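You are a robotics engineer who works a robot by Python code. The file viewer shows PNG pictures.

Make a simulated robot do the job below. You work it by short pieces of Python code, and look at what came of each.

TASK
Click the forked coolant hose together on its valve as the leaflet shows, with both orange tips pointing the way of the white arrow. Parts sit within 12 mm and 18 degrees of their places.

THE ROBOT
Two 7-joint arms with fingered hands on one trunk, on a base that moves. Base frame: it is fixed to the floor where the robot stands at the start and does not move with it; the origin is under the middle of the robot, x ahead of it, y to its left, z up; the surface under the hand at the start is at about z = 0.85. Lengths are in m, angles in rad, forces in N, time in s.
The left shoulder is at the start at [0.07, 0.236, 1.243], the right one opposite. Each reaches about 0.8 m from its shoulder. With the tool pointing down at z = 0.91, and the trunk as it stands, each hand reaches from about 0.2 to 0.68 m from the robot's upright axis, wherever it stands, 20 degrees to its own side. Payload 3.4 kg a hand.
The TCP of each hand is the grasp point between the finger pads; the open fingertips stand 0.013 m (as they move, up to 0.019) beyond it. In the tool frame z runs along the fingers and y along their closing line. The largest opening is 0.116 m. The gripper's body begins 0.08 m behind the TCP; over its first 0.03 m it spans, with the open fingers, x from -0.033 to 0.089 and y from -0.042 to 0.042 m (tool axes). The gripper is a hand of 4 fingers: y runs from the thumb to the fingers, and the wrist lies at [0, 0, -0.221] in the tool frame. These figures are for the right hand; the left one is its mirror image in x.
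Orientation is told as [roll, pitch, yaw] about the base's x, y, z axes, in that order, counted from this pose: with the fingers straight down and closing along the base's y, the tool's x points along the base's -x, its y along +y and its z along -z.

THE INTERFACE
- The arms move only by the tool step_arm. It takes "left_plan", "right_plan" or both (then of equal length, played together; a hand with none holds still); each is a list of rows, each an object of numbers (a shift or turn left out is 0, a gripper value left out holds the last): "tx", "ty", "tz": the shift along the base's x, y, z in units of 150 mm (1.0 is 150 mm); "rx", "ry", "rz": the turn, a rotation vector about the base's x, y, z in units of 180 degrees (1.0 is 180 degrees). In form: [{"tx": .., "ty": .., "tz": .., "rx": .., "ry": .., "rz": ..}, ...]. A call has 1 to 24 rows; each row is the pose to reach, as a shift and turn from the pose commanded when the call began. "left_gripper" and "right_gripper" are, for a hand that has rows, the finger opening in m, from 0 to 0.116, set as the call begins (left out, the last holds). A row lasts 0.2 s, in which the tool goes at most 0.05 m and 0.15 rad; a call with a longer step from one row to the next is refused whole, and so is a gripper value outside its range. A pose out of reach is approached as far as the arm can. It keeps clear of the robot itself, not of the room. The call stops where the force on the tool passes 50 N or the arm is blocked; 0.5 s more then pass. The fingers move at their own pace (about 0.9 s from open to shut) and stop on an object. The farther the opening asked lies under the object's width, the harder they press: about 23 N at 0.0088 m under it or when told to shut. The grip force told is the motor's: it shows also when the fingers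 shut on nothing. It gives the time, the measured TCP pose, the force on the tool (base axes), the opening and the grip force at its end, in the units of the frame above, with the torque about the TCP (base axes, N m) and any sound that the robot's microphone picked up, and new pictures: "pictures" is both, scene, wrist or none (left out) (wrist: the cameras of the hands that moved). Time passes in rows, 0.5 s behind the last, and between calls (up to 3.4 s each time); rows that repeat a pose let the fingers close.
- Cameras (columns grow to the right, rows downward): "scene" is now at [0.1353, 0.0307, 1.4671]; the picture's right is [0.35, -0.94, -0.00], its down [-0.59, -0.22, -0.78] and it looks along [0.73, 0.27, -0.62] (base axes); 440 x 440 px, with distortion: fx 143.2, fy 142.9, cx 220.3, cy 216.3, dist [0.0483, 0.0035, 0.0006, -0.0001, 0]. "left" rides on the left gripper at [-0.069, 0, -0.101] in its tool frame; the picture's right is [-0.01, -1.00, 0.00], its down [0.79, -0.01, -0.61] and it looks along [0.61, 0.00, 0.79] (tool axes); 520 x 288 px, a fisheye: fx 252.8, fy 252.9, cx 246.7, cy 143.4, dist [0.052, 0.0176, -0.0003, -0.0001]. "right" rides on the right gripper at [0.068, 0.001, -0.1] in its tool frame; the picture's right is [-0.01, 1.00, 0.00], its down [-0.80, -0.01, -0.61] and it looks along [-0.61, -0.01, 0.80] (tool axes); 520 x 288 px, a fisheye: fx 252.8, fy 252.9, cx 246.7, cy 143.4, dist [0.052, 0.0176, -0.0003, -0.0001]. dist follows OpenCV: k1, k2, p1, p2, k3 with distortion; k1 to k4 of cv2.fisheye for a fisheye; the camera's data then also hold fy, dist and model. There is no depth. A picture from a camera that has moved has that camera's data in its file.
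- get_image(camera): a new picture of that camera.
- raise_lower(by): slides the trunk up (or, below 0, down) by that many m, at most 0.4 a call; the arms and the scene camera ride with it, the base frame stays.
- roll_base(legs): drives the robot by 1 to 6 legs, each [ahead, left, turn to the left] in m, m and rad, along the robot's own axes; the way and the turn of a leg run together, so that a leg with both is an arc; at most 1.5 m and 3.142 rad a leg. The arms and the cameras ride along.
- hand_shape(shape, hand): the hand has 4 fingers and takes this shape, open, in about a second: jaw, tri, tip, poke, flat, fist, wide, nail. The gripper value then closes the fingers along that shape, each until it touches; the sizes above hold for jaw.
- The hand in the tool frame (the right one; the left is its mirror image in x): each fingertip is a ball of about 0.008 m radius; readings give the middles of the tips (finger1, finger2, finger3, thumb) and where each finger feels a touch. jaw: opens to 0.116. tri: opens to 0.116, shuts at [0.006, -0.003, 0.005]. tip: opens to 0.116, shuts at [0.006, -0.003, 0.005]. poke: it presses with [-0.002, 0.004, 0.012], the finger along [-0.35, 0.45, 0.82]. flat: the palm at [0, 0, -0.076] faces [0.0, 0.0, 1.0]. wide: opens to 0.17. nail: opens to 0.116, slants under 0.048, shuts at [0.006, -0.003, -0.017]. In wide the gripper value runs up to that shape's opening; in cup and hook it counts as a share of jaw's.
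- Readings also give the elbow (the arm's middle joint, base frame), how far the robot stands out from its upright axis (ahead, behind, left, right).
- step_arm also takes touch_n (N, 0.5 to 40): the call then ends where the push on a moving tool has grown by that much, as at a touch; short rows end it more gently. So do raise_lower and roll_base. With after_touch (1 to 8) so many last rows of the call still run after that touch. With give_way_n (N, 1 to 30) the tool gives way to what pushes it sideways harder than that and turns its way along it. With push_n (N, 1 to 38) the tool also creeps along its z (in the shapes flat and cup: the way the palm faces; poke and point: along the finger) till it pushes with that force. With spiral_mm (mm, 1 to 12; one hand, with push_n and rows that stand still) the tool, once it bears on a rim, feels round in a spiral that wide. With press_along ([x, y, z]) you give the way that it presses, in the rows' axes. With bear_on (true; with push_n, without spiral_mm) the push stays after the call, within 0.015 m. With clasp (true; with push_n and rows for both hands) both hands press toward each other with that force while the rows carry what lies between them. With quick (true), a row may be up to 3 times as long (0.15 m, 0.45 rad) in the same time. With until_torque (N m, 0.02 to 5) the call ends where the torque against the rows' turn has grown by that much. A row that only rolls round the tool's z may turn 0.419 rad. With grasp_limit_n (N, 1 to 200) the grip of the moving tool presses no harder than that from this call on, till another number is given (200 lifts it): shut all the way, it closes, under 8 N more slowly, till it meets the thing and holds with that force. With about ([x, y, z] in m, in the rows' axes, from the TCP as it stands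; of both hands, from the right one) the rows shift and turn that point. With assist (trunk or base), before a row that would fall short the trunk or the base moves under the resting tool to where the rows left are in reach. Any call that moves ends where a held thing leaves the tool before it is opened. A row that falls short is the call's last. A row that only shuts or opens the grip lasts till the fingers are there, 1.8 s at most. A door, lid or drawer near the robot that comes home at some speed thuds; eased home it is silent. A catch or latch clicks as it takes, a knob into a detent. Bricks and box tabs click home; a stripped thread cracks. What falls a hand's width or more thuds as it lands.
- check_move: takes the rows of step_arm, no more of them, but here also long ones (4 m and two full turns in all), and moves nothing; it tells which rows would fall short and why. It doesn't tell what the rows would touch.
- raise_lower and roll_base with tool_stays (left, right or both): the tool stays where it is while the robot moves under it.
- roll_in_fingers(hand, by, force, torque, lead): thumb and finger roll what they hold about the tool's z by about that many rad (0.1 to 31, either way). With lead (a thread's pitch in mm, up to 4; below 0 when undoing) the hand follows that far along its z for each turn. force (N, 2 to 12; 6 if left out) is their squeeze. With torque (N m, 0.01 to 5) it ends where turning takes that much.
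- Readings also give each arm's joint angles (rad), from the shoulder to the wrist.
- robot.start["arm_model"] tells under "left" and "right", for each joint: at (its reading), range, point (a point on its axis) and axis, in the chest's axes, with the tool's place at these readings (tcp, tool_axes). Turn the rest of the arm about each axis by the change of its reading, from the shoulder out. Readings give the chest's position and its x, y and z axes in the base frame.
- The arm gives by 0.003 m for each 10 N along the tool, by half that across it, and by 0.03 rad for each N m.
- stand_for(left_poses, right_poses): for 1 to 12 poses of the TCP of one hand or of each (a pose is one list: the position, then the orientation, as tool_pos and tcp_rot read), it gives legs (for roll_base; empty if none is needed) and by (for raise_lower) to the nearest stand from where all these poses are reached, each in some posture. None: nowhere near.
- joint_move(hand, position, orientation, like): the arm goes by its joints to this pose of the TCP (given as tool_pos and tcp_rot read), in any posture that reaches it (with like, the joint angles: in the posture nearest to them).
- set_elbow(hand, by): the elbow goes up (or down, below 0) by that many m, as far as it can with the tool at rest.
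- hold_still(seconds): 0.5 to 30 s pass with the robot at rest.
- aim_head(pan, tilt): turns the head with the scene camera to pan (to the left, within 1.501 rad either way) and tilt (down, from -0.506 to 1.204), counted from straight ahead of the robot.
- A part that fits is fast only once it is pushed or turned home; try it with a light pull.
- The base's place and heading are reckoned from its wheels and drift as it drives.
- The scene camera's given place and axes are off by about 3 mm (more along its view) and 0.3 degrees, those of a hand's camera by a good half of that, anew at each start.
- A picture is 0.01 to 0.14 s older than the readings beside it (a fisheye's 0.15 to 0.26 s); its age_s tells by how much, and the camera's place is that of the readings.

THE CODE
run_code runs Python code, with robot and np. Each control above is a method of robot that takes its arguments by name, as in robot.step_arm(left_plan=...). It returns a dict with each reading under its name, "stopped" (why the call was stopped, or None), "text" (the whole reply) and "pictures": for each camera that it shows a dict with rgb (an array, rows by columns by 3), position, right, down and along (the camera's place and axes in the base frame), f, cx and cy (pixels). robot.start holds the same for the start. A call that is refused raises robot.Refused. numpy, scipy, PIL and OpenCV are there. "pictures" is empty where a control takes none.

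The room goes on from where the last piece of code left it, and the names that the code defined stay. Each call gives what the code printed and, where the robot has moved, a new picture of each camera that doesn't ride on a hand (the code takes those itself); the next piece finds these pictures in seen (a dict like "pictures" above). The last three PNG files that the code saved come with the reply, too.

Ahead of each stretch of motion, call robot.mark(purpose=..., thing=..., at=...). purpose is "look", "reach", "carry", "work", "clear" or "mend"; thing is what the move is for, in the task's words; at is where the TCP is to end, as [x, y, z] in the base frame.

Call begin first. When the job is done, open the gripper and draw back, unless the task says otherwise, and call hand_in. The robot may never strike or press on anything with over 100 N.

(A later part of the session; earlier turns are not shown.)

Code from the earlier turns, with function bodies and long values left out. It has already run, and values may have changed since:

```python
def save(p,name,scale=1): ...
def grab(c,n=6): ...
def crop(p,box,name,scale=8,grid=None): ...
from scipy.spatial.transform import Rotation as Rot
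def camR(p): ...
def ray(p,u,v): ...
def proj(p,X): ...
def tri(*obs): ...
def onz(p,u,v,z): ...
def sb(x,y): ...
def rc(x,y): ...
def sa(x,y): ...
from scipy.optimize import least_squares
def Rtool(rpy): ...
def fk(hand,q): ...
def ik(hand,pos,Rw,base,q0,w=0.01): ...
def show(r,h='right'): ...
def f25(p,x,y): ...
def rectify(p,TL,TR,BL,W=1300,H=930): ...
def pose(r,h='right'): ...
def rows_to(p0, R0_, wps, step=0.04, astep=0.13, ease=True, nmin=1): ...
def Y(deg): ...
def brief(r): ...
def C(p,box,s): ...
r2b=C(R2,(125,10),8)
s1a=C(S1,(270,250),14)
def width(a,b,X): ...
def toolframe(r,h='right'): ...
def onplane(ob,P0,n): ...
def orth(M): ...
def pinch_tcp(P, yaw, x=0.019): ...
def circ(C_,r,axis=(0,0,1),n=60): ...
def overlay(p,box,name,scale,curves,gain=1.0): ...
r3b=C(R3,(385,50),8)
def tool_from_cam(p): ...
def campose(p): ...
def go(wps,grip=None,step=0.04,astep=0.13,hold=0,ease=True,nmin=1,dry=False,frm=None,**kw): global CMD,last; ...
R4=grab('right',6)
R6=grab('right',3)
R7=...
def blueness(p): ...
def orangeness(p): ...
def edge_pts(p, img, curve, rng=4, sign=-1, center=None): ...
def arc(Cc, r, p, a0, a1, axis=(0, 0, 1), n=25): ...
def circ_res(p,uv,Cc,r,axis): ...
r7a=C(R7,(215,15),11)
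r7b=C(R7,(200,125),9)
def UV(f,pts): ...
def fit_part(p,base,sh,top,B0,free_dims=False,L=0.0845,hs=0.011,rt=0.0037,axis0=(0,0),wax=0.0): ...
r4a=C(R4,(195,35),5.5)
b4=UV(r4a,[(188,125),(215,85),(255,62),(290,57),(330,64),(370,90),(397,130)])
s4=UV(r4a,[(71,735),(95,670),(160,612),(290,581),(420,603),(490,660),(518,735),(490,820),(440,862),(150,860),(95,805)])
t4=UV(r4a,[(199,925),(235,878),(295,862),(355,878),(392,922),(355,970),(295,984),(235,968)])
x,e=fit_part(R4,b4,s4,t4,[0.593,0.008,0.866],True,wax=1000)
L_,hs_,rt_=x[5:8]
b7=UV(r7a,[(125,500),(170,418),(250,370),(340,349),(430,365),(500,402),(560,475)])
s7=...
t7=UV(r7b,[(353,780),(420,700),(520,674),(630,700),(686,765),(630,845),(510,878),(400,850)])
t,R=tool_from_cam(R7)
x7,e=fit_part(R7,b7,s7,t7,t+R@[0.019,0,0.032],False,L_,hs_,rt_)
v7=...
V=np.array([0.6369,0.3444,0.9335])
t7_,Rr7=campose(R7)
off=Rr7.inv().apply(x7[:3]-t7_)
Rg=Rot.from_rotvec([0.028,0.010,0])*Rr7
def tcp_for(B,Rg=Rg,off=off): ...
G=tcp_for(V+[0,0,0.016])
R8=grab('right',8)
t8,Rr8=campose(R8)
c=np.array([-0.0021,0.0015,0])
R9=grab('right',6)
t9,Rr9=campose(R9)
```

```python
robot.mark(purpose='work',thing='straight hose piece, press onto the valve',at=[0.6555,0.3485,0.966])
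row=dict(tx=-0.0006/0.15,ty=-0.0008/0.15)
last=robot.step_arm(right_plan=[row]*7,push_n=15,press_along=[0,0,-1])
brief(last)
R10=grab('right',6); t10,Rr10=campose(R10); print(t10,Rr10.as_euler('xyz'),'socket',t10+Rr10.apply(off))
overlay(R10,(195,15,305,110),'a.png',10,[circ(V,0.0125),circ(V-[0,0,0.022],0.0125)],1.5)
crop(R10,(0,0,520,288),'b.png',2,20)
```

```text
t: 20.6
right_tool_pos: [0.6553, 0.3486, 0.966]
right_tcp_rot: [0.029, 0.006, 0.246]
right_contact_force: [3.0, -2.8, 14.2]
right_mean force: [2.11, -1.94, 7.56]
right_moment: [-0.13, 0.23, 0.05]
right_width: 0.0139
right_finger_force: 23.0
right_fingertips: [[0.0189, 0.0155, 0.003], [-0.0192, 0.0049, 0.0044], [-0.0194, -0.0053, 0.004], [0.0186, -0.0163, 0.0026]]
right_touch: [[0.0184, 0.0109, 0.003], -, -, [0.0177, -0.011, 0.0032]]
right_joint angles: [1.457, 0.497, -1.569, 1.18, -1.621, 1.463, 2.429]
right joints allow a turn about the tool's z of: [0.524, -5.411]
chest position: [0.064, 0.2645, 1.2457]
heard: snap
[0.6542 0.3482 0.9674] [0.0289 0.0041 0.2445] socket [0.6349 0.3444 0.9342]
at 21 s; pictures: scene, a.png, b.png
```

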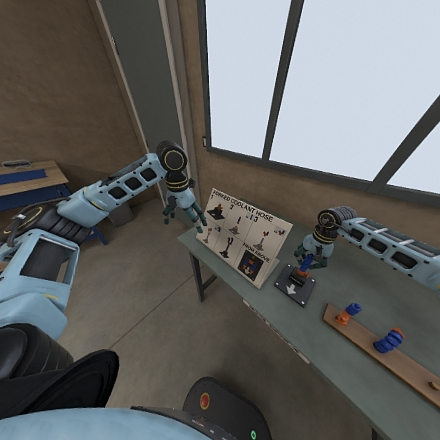

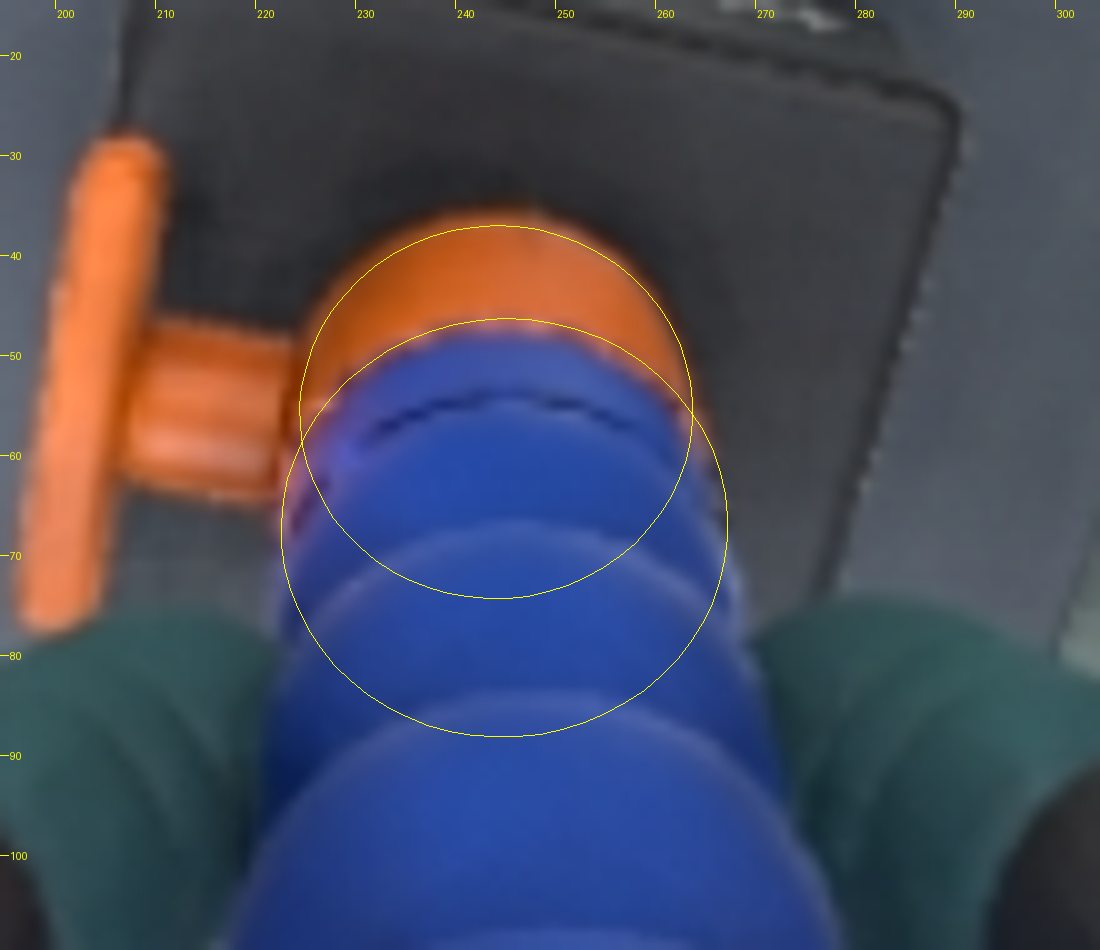

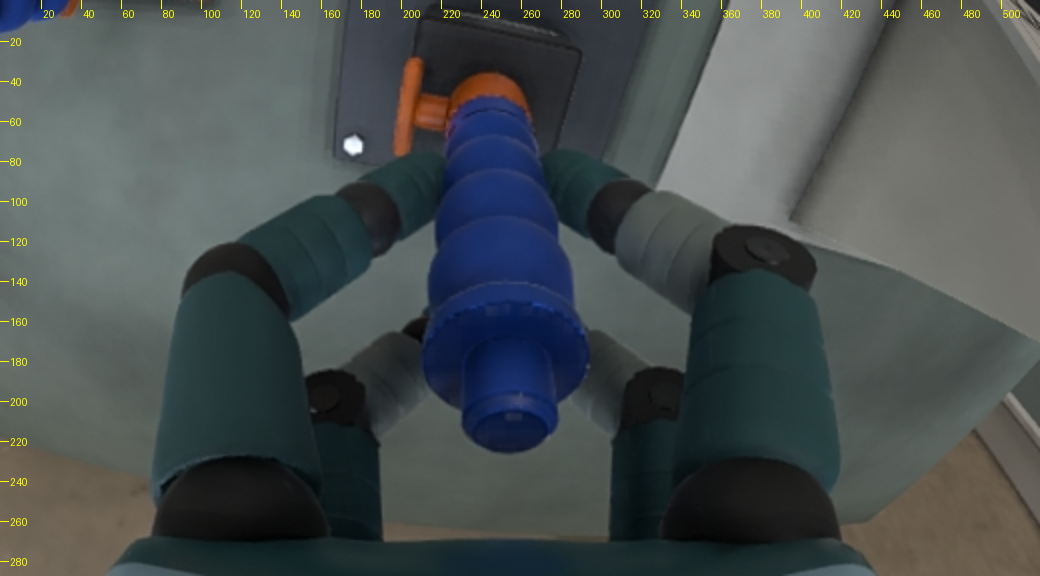

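```python
robot.mark(purpose='work',thing='straight hose piece, light pull test',at=[0.6553,0.3486,0.971])
last=robot.step_arm(right_plan=[dict(tz=0.001*i/0.15) for i in range(1,7)],touch_n=3.5)
brief(last)
R11=grab('right',6); t11,Rr11=campose(R11); print(t11,Rr11.as_euler('xyz'),'socket',t11+Rr11.apply(off))
overlay(R11,(195,15,305,110),'a.png',8,[circ(V,0.0125),circ(V-[0,0,0.022],0.0125)],1.5)
```

```text
t: 22.1
right_tool_pos: [0.6554, 0.3488, 0.9678]
right_tcp_rot: [0.027, 0.005, 0.246]
right_contact_force: [3.6, -0.6, 3.5]
right_moment: [-0.09, 0.02, 0.0]
right_width: 0.0139
right_finger_force: 23.5
right_fingertips: [[0.0189, 0.0155, 0.003], [-0.0192, 0.0049, 0.0044], [-0.0194, -0.0053, 0.004], [0.0186, -0.0163, 0.0026]]
right_touch: [[0.0192, 0.0109, 0.0031], -, -, [0.0177, -0.0104, 0.0035]]
right_joint angles: [1.461, 0.504, -1.569, 1.197, -1.623, 1.464, 2.44]
right joints allow a turn about the tool's z of: [0.524, -5.411]
chest position: [0.0666, 0.2649, 1.2464]
[0.6553 0.349  0.9673] [0.027  0.0015 0.2452] socket [0.6361 0.3451 0.934 ]
at 22 s; pictures: scene, a.png
```

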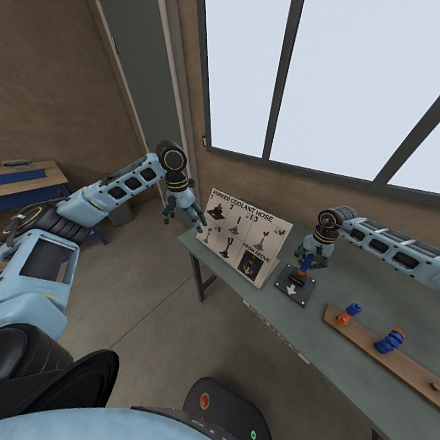

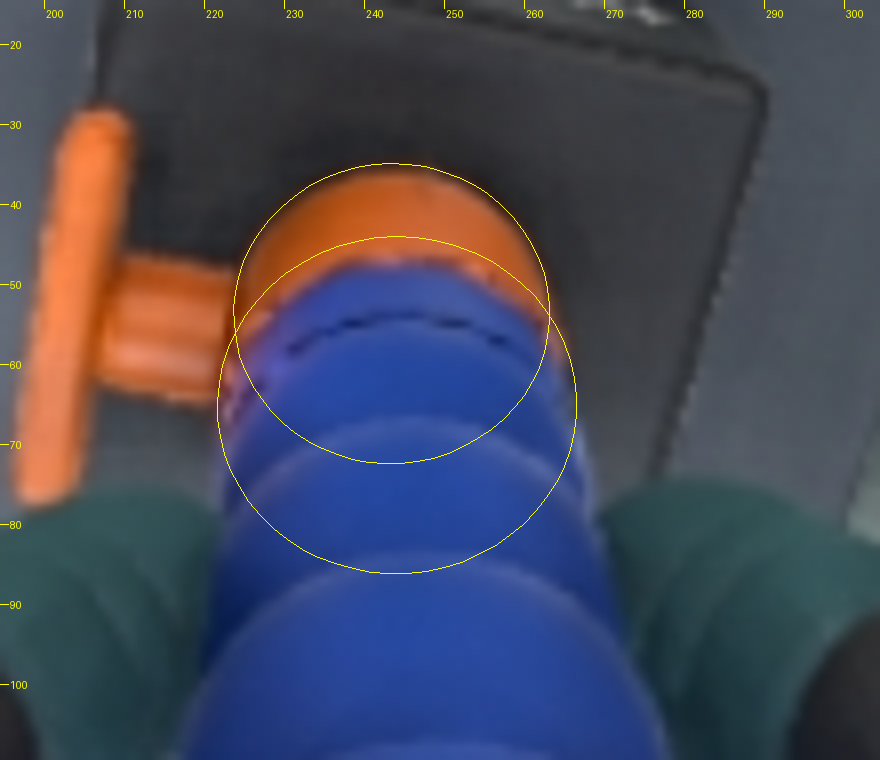

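```python
last=robot.step_arm(right_plan=[dict(tz=0.0015*i/0.15) for i in range(1,4)])
brief(last)
R11=grab('right',6); t11,Rr11=campose(R11); print(t11,Rr11.as_euler('xyz'),'socket',t11+Rr11.apply(off))
overlay(R11,(195,15,305,110),'a.png',8,[circ(V,0.0125),circ(V-[0,0,0.022],0.0125)],1.5)
crop(R11,(0,0,520,288),'b.png',2,20)
```

```text
t: 22.8
right_tool_pos: [0.6546, 0.3483, 0.9675]
right_tcp_rot: [0.027, 0.003, 0.246]
right_contact_force: [3.0, -0.2, -5.8]
right_moment: [-0.04, -0.12, 0.01]
right_width: 0.0133
right_finger_force: 23.2
right_fingertips: [[0.0189, 0.0155, 0.003], [-0.0192, 0.0049, 0.0044], [-0.0194, -0.0053, 0.004], [0.0186, -0.0163, 0.0026]]
right_touch: [[0.0186, 0.0117, 0.0029], -, -, [0.0176, -0.0114, 0.0037]]
right_joint angles: [1.463, 0.51, -1.569, 1.208, -1.625, 1.466, 2.447]
right joints allow a turn about the tool's z of: [0.524, -5.411]
chest position: [0.0667, 0.2668, 1.2453]
[0.6556 0.3481 0.9676] [0.0263 0.0014 0.2446] socket [0.6363 0.3442 0.9343]
at 23 s; pictures: scene, a.png, b.png
```

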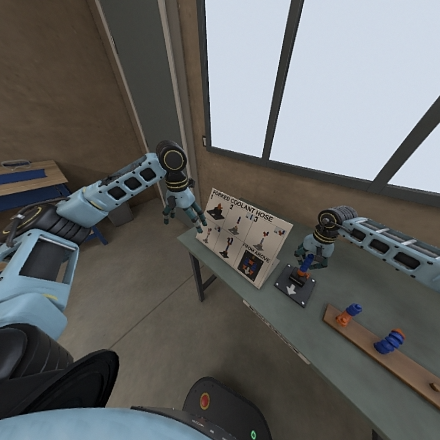

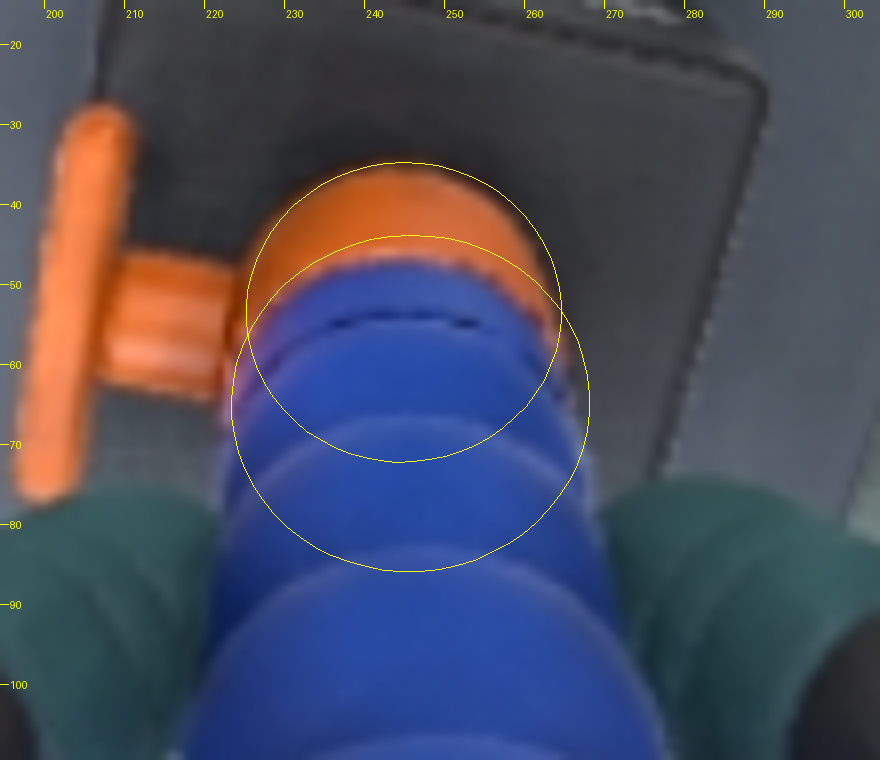

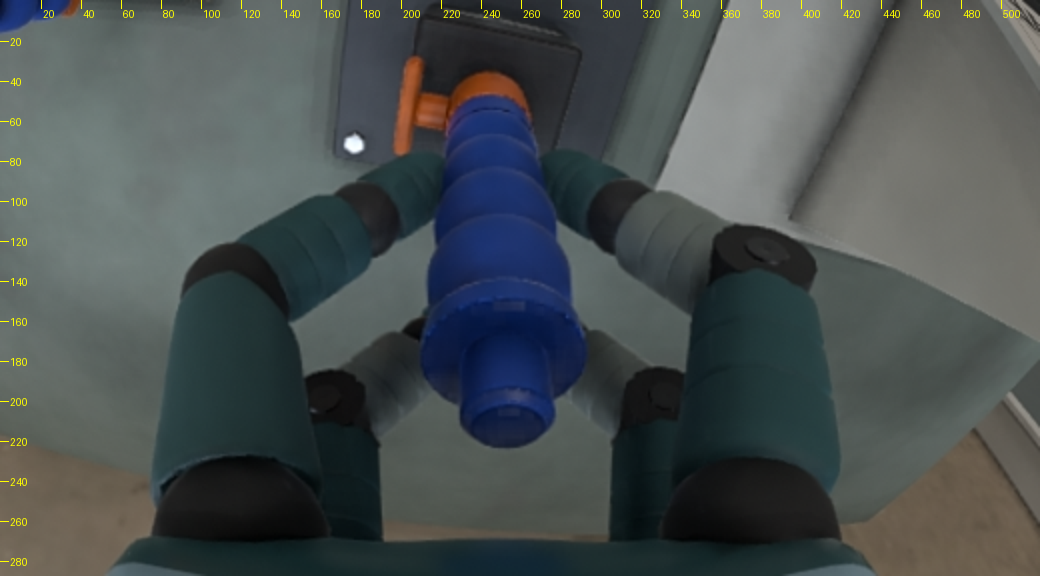

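```python
crop(dict(R6,rgb=R6['rgb']*1.4),(420,80,520,215),'a.png',8,10)
crop(dict(R4,rgb=R4['rgb']*1.4),(440,100,520,250),'b.png',7,10)
FL=np.array([0.6141,0.1817,0.9547]); FS=np.array([0.5657,0.1934,0.9196])
FC=(FL+FS)/2; fd=(FL-FS); fd[2]=0; print(np.linalg.norm(fd)); fd/=np.linalg.norm(fd); fn=np.array([fd[1],-fd[0],0]); print(FC,np.degrees(np.arctan2(fd[1],fd[0])),fn)
for k,ob in {'top short corner':r3b(455,68),'top long corner':r3b(97,520),'bottom short':r3b(255,180),'bottom long':r3b(150,310),'topedge':r3b(380,178),'topedge2':r3b(200,410)}.items():
    X=onplane(ob,FC+0.010*fn,fn); print(k,round((X-FC)@fd,4),round(X[2],4))
```

```text
0.049794075952868125
[0.5899 0.1875 0.9371] -13.589719399415726 [-0.235 -0.972  0.   ]
top short corner -0.0351 0.9019
top long corner 0.0344 0.9032
bottom short -0.0103 0.8859
bottom long 0.0109 0.8857
topedge -0.0193 0.9033
topedge2 0.0158 0.9046
at 23 s; pictures: a.png, b.png
```

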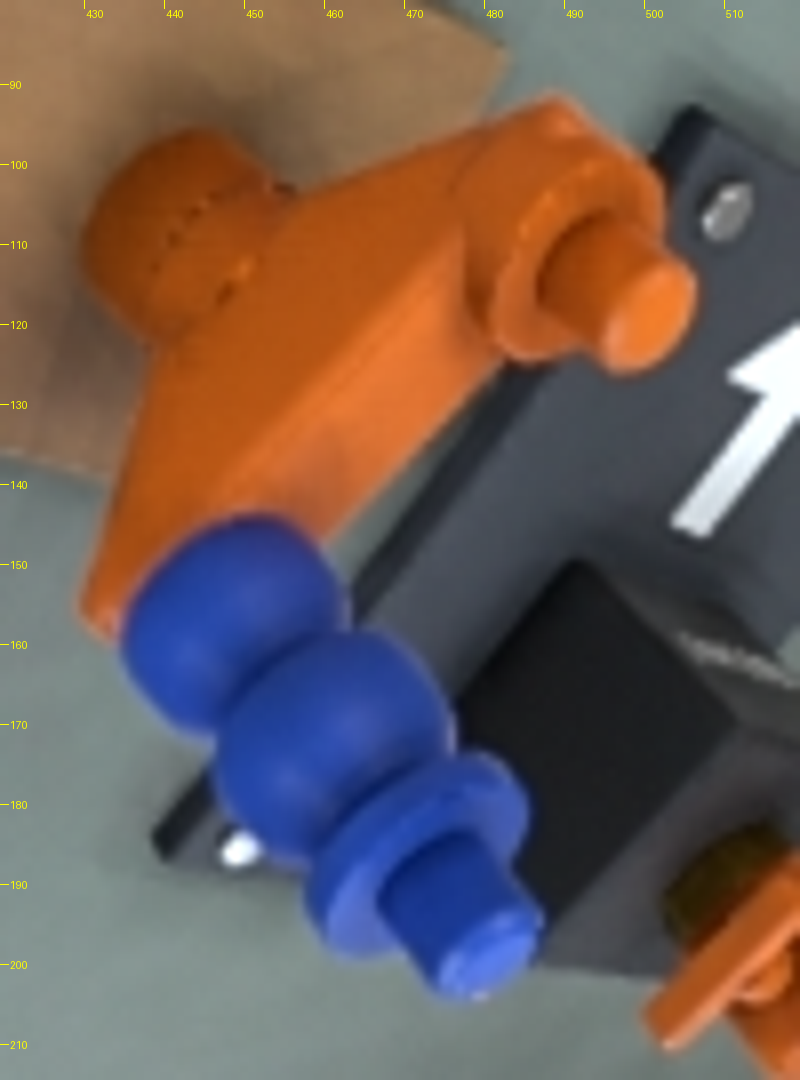

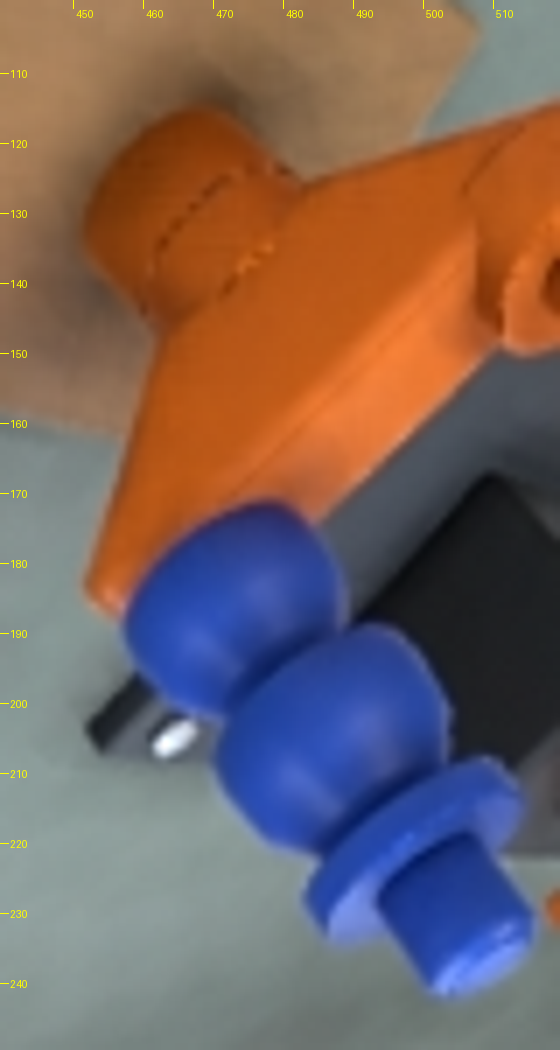

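```python
robot.mark(purpose='clear',thing='straight hose piece',at=[0.655,0.347,1.055])
p0=np.array([0.6555,0.3483,0.9700]); Rc=Rr11
rows=[dict(tz=-0.0025/0.15)]*3+rows_to(p0,Rc,[(p0+[0,-0.001,0.085],Y(14))],step=0.03)
last=robot.step_arm(right_plan=rows,right_gripper=0.042); brief(last)
R12=grab('right',8); t12,Rr12=campose(R12); print(t12,Rr12.as_euler('xyz'))
CMD=(t12,Y(14))
overlay(R12,(205,10,295,100),'a.png',10,[circ(V,0.0125),circ(V+[0,0,0.0874],0.011),circ(V+[0,0,0.0982],0.0042)],1.5)
crop(R12,(0,0,520,288),'b.png',2.6,20)
```

```text
t: 24.7
right_tool_pos: [0.6559, 0.3466, 1.0546]
right_tcp_rot: [0.006, 0.004, 0.243]
right_contact_force: [-0.3, -0.6, 0.4]
right_moment: [0.03, 0.0, -0.01]
right_width: 0.0423
right_finger_force: 0.0
right_fingertips: [[0.0182, 0.0292, 0.0051], [-0.0191, 0.0296, 0.005], [-0.0192, -0.0288, 0.0051], [0.0184, -0.0294, 0.0039]]
right_joint angles: [1.602, 0.501, -1.515, 1.204, -1.566, 1.644, 2.45]
right joints allow a turn about the tool's z of: [0.524, -5.411]
chest position: [0.0654, 0.2655, 1.2458]
[0.6551 0.347  1.055 ] [0.0031 0.0032 0.2447]
at 25 s; pictures: scene, a.png, b.png
```

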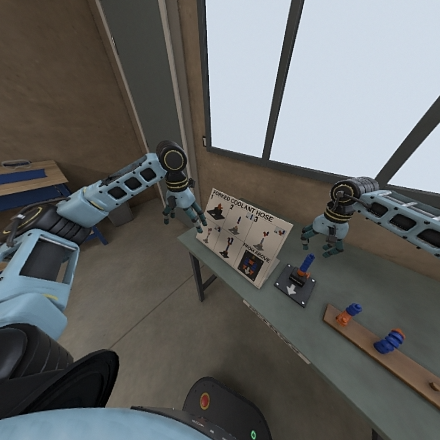

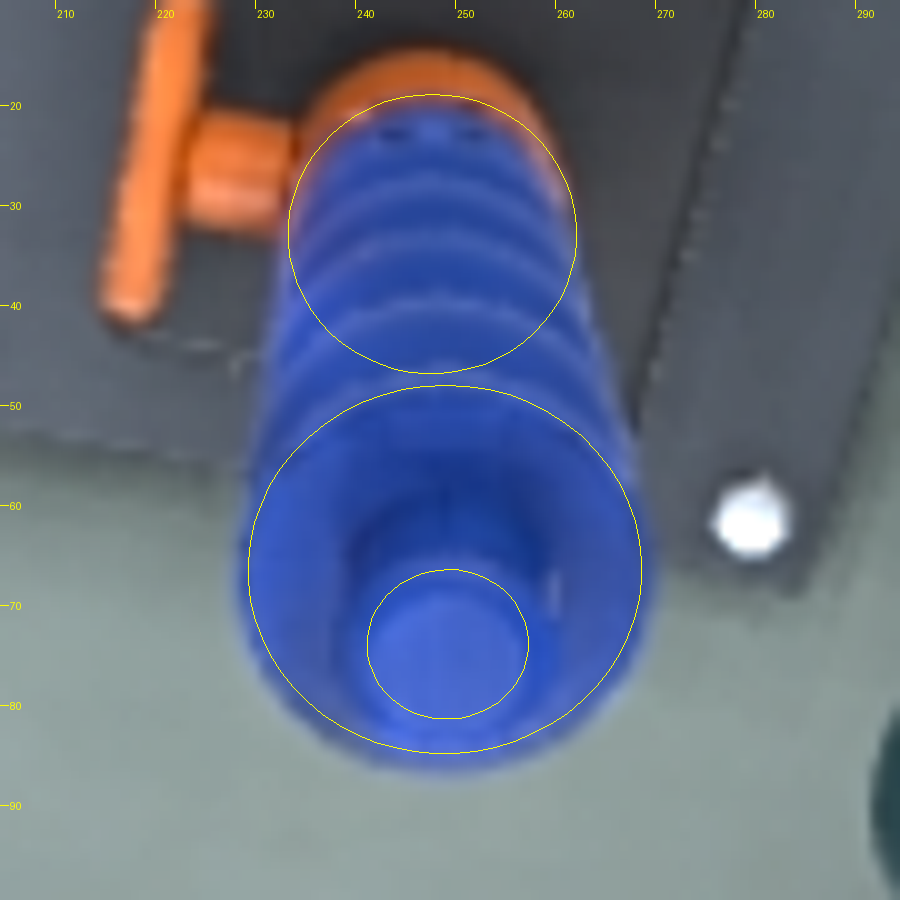

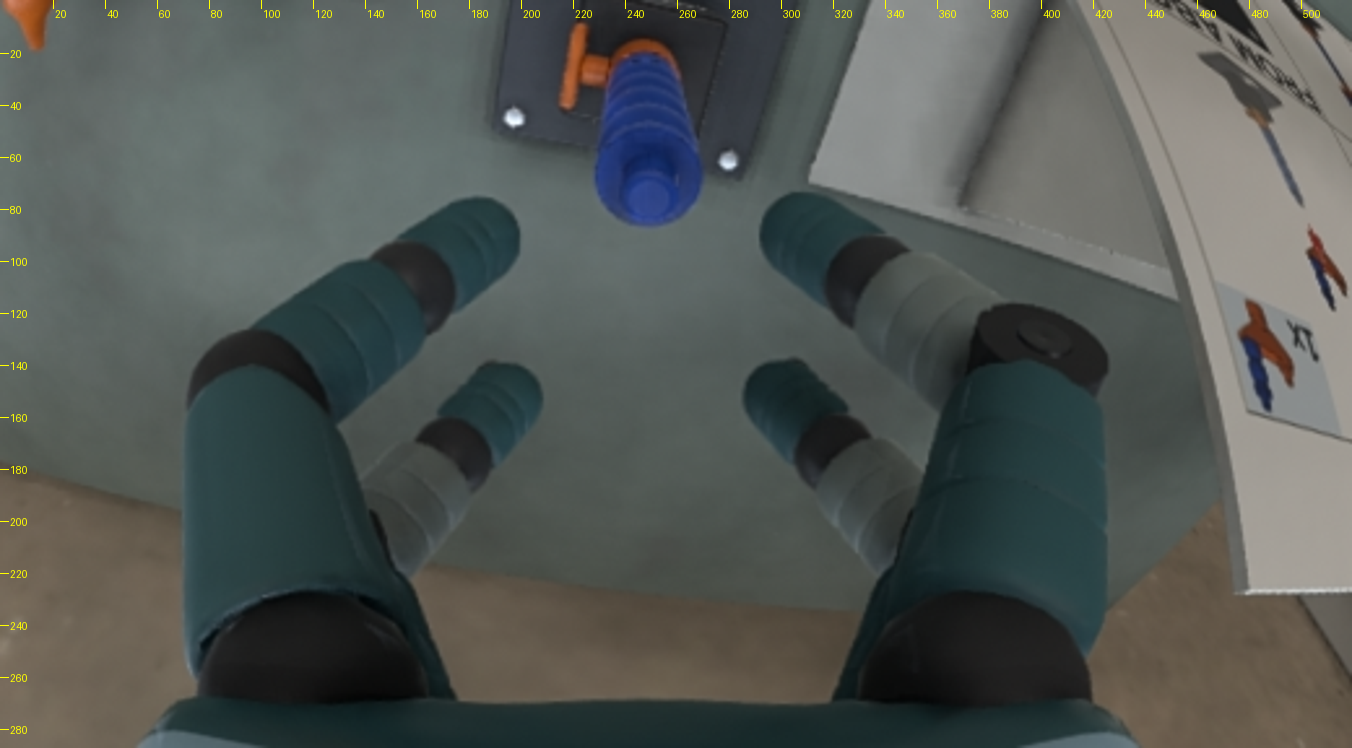

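```python
yawF=166.4
Tf=np.array([FC[0],FC[1],0.9015])
robot.mark(purpose='reach',thing='fork',at=[float(x) for x in Tf])
wps=[((0.625,0.272,1.058),Y(80)),((0.598,0.205,1.02),Y(140)),((Tf[0],Tf[1],0.985),Y(yawF))]
print(go(wps,astep=0.14,dry=True)['text'])
go(wps,astep=0.14)
R13=grab('right',8); t13,Rr13=campose(R13); print(t13,Rr13.as_euler('xyz'))
overlay(R13,(195,0,300,130),'a.png',7,[circ(FL,0.0042),circ(FL-[0,0,0.011],0.011),circ(FS,0.0042),circ(FS-[0,0,0.011],0.011)],1.4)
crop(R13,(0,0,520,288),'b.png',2.6,20)
```

```text
20
every row is in reach
right fingertips at the last pose, as now bent (base frame): [[0.602, 0.155, 0.98], [0.565, 0.164, 0.98], [0.578, 0.22, 0.98], [0.614, 0.212, 0.981]]
t: 29.2
right_tool_pos: [0.5909, 0.1877, 0.9863]
right_tcp_rot: [0.005, 0.0, 2.903]
right_contact_force: [-0.2, 0.4, 0.5]
right_moment: [-0.02, 0.05, -0.01]
right_width: 0.0423
right_finger_force: 0.0
right_fingertips: [[0.0182, 0.0292, 0.0051], [-0.0191, 0.0296, 0.005], [-0.0192, -0.0288, 0.0051], [0.0184, -0.0294, 0.0039]]
right_joint angles: [1.459, 1.14, -1.553, 1.899, -1.644, 1.51, -0.15]
right joints allow a turn about the tool's z of: [3.142, -2.793]
chest position: [0.0649, 0.2649, 1.2458]
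[0.5917 0.1876 0.9858] [0.0053 0.0002 2.9034]
at 29 s; pictures: scene, a.png, b.png
```

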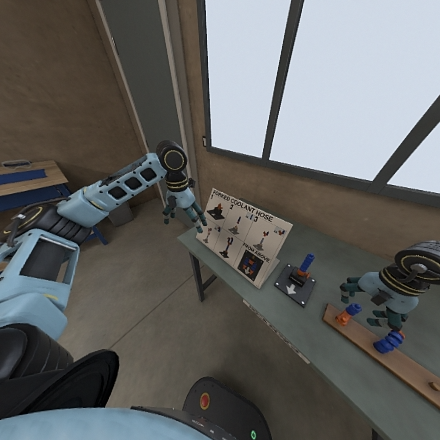

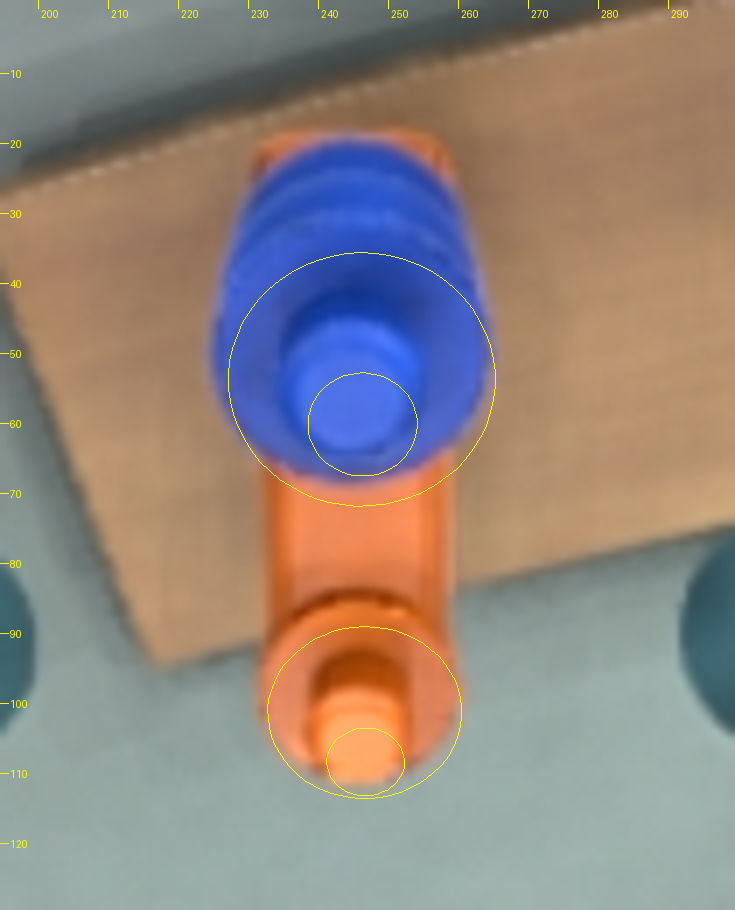

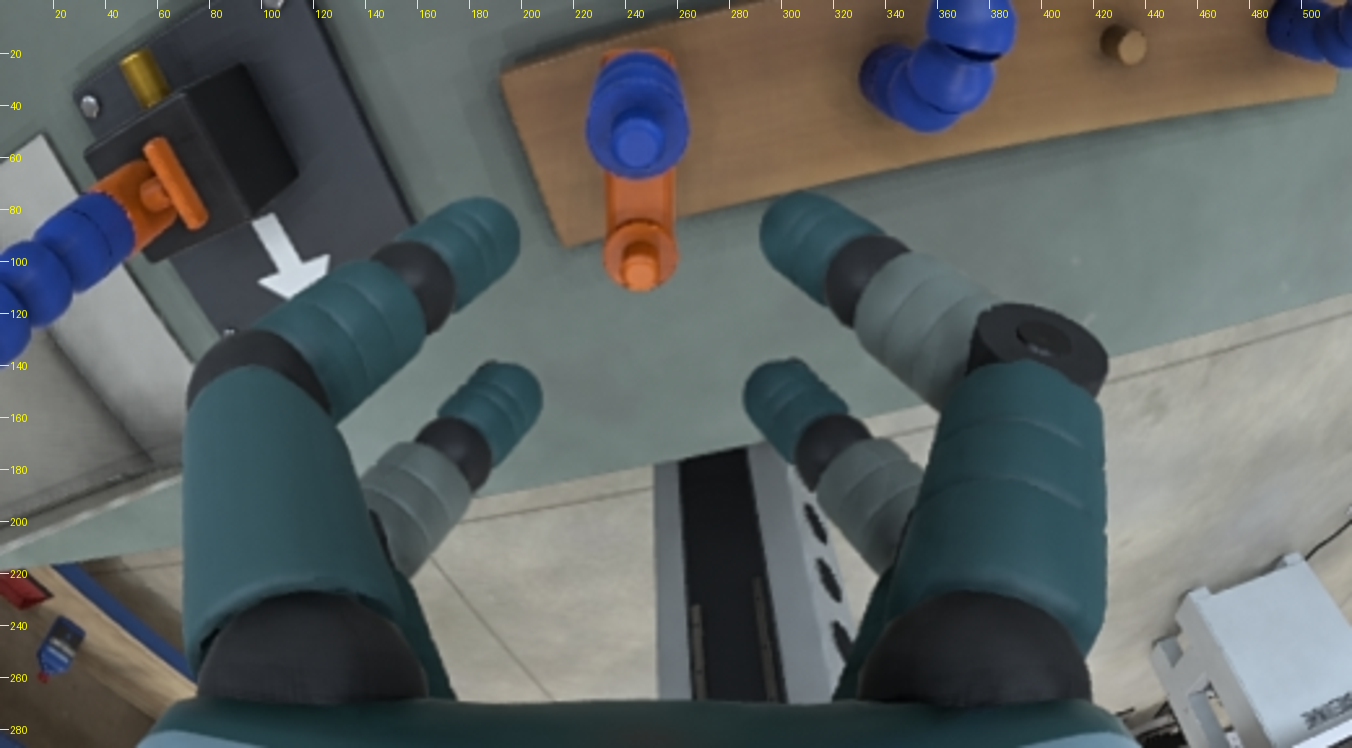

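```python
r13=C(R13,(195,0),7)
print(tri(r13(352,400),r3b(423,738),r2b(840,642)),tri(r13(361,748),r3b(537,240),r2b(1025,210)))
a=onz(*r13(352,400),0.9547); b=onz(*r13(361,748),0.9196); print(a,b,np.degrees(np.arctan2(*(a-b)[1::-1])))
Tf=np.array([*((a+b)/2)[:2],0.9015]); print(Tf)
go([(Tf+[0,0,0.055],Y(166.8)),(Tf,Y(166.8))],step=0.025,frm=(t13,Y(yawF)))
R14=grab('right',8); t14,Rr14=campose(R14); print(t14,Rr14.as_euler('xyz'))
crop(R14,(0,0,520,288),'b.png',2.6,20)
```

```text
(array([0.615 , 0.1822, 0.9535]), [0.9, 1.5, 0.8]) (array([0.5662, 0.1937, 0.9184]), [0.7, 0.8, 0.3])
[0.6163 0.182  0.9547] [0.5676 0.1934 0.9196] -13.237727635540695
[0.5919 0.1877 0.9015]
t: 30.8
right_tool_pos: [0.591, 0.1871, 0.901]
right_tcp_rot: [0.005, 0.0, 2.911]
right_contact_force: [0.9, -0.6, -0.2]
right_moment: [0.0, -0.03, -0.03]
right_width: 0.0423
right_finger_force: 0.1
right_fingertips: [[0.0182, 0.0292, 0.0051], [-0.0191, 0.0296, 0.005], [-0.0192, -0.0288, 0.0051], [0.0184, -0.0294, 0.0039]]
right_joint angles: [1.351, 1.091, -1.676, 1.822, -1.751, 1.311, -0.159]
right joints allow a turn about the tool's z of: [3.142, -2.793]
chest position: [0.0649, 0.2645, 1.244]
[0.591  0.1874 0.8999] [ 0.0025 -0.0019  2.9123]
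at 31 s; pictures: scene, b.png
```

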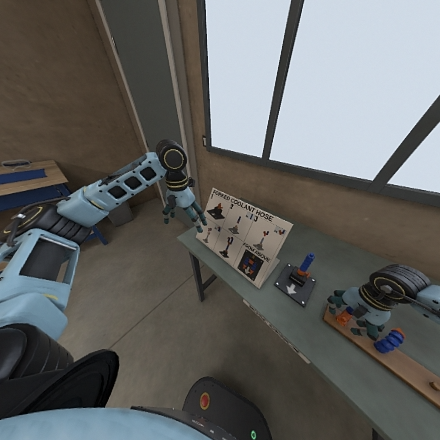

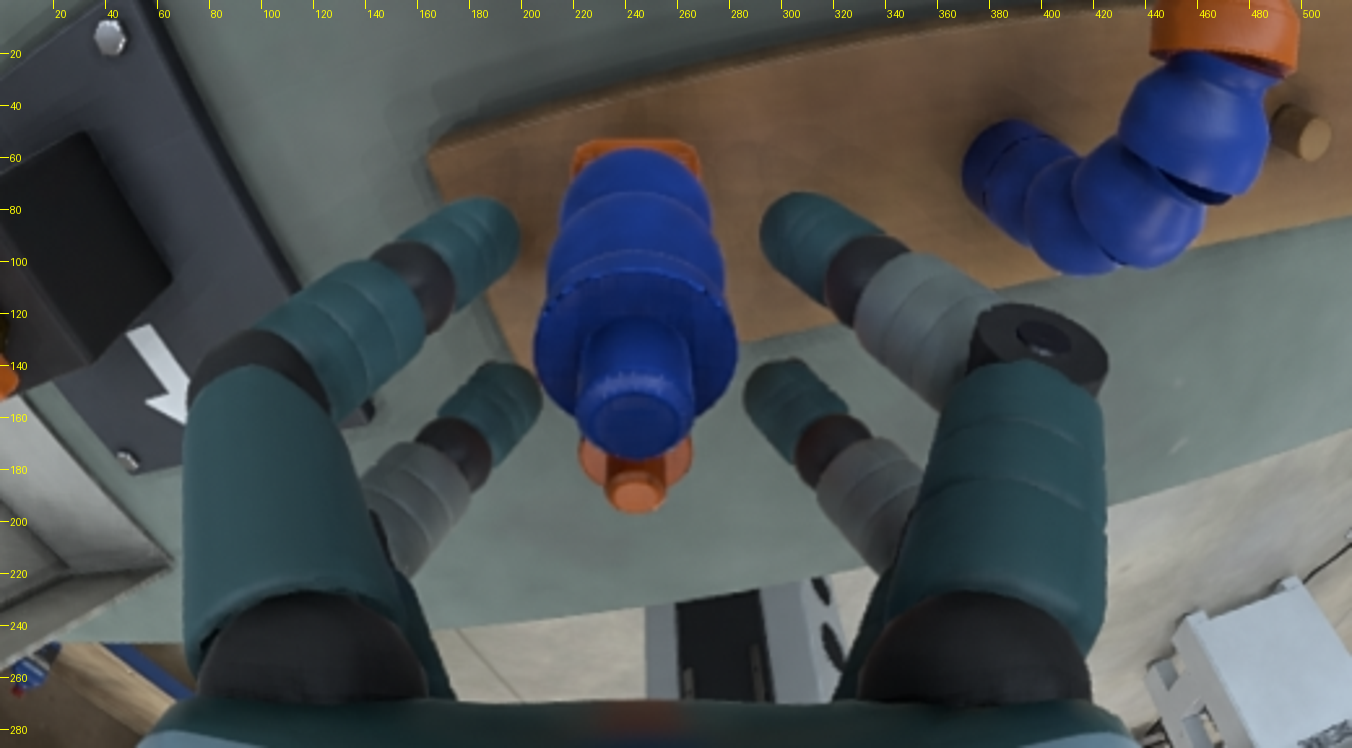

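```python
crop(dict(R14,rgb=R14['rgb']*1.5),(195,45,295,205),'a.png',7,10)
r14f=C(R14,(0,0),2.6)
t,R=tool_from_cam(R14)
for k,o in {'long':(r14f(636,423),r13(352,400)),'short':(r14f(636,493),r13(361,748))}.items():
    X,e=tri(*o); print(k,X,e,R.T@(X-t))
```

```text
long [0.6158 0.1821 0.9532] [0.0, 0.0] [ 0.0253 -0.0003 -0.0533]
short [0.5652 0.1944 0.915 ] [0.4, 0.4] [-0.0267 -0.0009 -0.0151]
at 31 s; pictures: a.png
```

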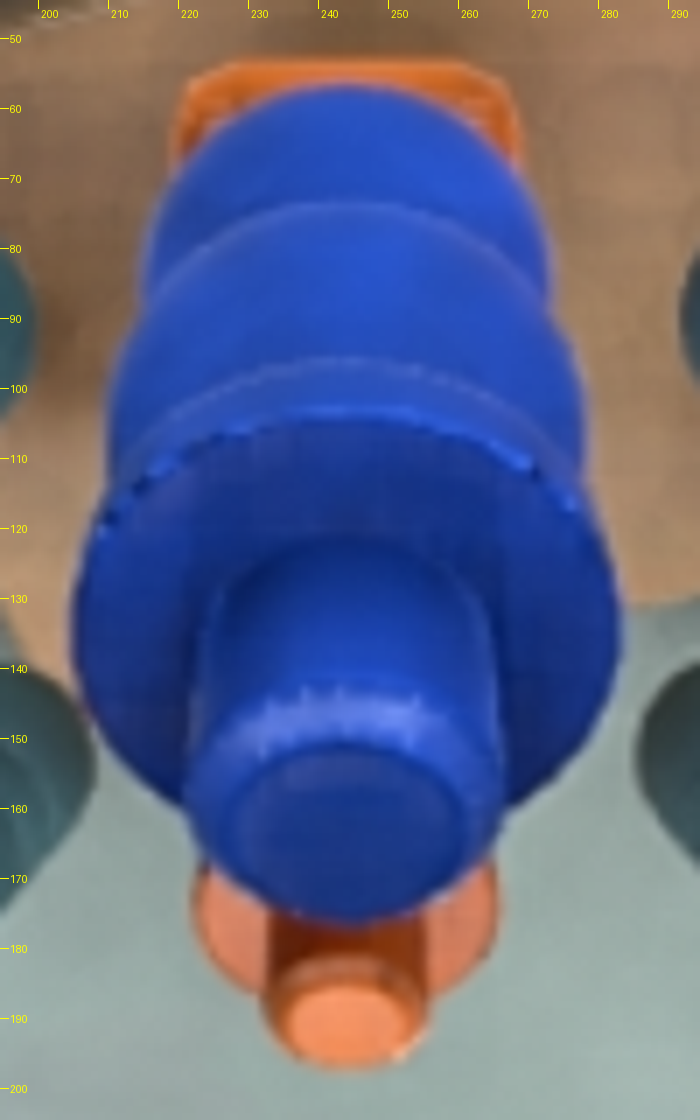

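```python
last=robot.step_arm(right_plan=[{}]*3,right_gripper=0.0); brief(last)
if last['right_finger_force']<15:
    last=robot.hold_still(seconds=0.5); brief(last)
R15=grab('right',6); t15,Rr15=campose(R15); print(t15,Rr15.as_euler('xyz'))
crop(R15,(0,0,520,288),'b.png',2.6,20)
```

```text
t: 32.4
right_tool_pos: [0.591, 0.1873, 0.9005]
right_tcp_rot: [0.005, 0.0, 2.911]
right_contact_force: [0.0, 0.3, 0.6]
right_mean force: [0.1, 0.37, 0.14]
right_moment: [0.03, -0.02, 0.03]
right_width: 0.0183
right_finger_force: 23.1
right_fingertips: [[0.0183, 0.0142, 0.0035], [-0.0194, 0.0148, 0.0034], [-0.0186, -0.0168, 0.0046], [0.0169, -0.0176, 0.0046]]
right_touch: [[0.0182, 0.0084, 0.0042], [-0.0183, 0.0097, 0.0041], [-0.0191, -0.0117, 0.0041], [0.0188, -0.012, 0.004]]
right_joint angles: [1.351, 1.089, -1.676, 1.822, -1.751, 1.311, -0.159]
right joints allow a turn about the tool's z of: [3.142, -2.793]
chest position: [0.0651, 0.2647, 1.244]
[0.5909 0.1877 0.8996] [ 0.0024 -0.0023  2.9125]
at 32 s; pictures: scene, b.png
```

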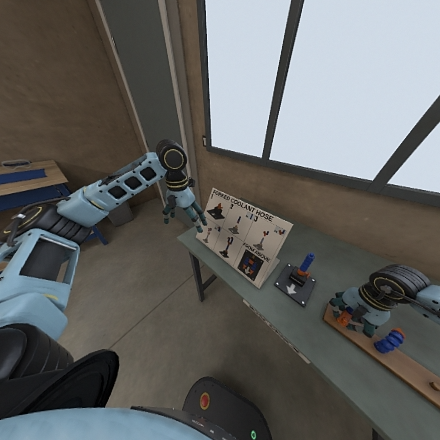

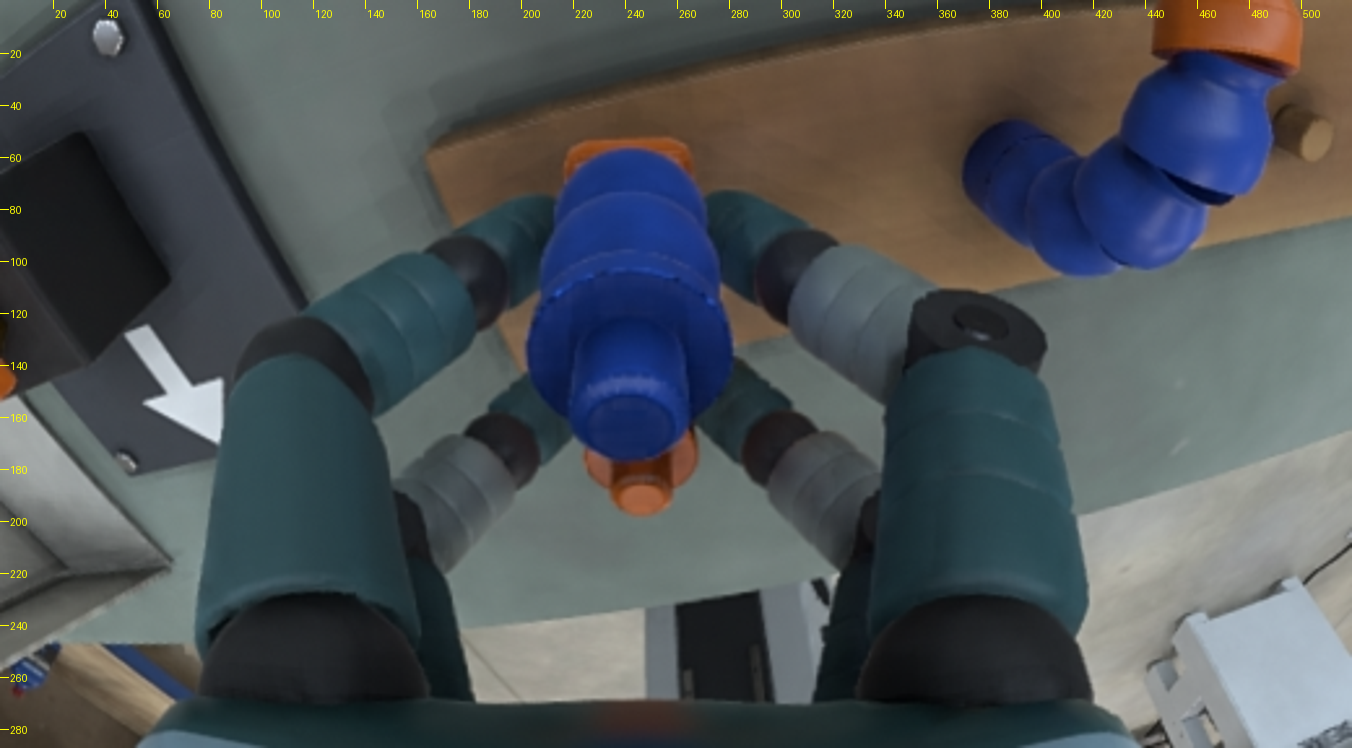

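```python
SH=V+[0,0,0.0885]   # shoulder of the straight piece
robot.mark(purpose='carry',thing='fork',at=[0.637,0.344,1.059])
p0=t15.copy(); CMD=(p0,Y(166.8))
go([(p0+[0,0,0.03],Y(166.8))],step=0.012)
R16=grab('right',4); crop(R16,(0,0,520,288),'a.png',2,20)
Hf=np.array([V[0],V[1],1.082])
if last['stopped'] is None and abs(last['right_contact_force'][2])<2 and 'right_touch' in last:
    wps=[((0.600,0.215,1.03),Y(138)),((0.620,0.28,1.088),Y(110)),(Hf+[-0.003,-0.015,0.008],Y(93)),(Hf,Y(89.6))]
    go(wps,step=0.035,astep=0.13)
    R17=grab('right',8); t17,Rr17=campose(R17); print(t17,Rr17.as_euler('xyz'))
    crop(R17,(0,0,520,288),'b.png',2.6,20)
    overlay(R17,(195,5,305,100),'c.png',10,[circ(V,0.0125),circ(V-[0,0,0.022],0.0125),circ(SH,0.011)],1.5)
```

```text
t: 33.6
right_tool_pos: [0.5876, 0.1869, 0.9303]
right_tcp_rot: [0.003, 0.0, 2.911]
right_contact_force: [-0.5, 0.0, 0.1]
right_moment: [0.0, 0.01, 0.02]
right_width: 0.019
right_finger_force: 22.9
right_fingertips: [[0.0183, 0.0142, 0.0035], [-0.0194, 0.0148, 0.0034], [-0.0188, -0.0147, 0.0038], [0.018, -0.016, 0.0036]]
right_touch: [[0.0169, 0.0094, 0.004], [-0.0187, 0.0101, 0.0041], [-0.0192, -0.0106, 0.0038], [0.0182, -0.0108, 0.0033]]
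right_joint angles: [1.395, 1.115, -1.639, 1.862, -1.714, 1.379, -0.154]
right joints allow a turn about the tool's z of: [3.142, -2.793]
chest position: [0.0649, 0.2646, 1.244]
t: 36.6
right_tool_pos: [0.6352, 0.3451, 1.0836]
right_tcp_rot: [0.006, 0.0, 1.564]
right_contact_force: [0.8, 0.7, 0.3]
right_moment: [0.01, 0.01, -0.01]
right_width: 0.019
right_finger_force: 23.0
right_fingertips: [[0.0183, 0.0142, 0.0035], [-0.0194, 0.0148, 0.0034], [-0.0188, -0.0147, 0.0038], [0.018, -0.016, 0.0036]]
right_touch: [[0.0179, 0.01, 0.0046], [-0.019, 0.0091, 0.004], [-0.0188, -0.011, 0.0038], [0.018, -0.0104, 0.003]]
right_joint angles: [1.648, 0.536, -1.494, 1.306, -1.534, 1.7, 1.201]
right joints allow a turn about the tool's z of: [1.745, -4.189]
chest position: [0.0642, 0.2652, 1.2431]
[0.6375 0.3439 1.0832] [0.0024 0.0007 1.5669]
at 37 s; pictures: scene, a.png, b.png, c.png
```

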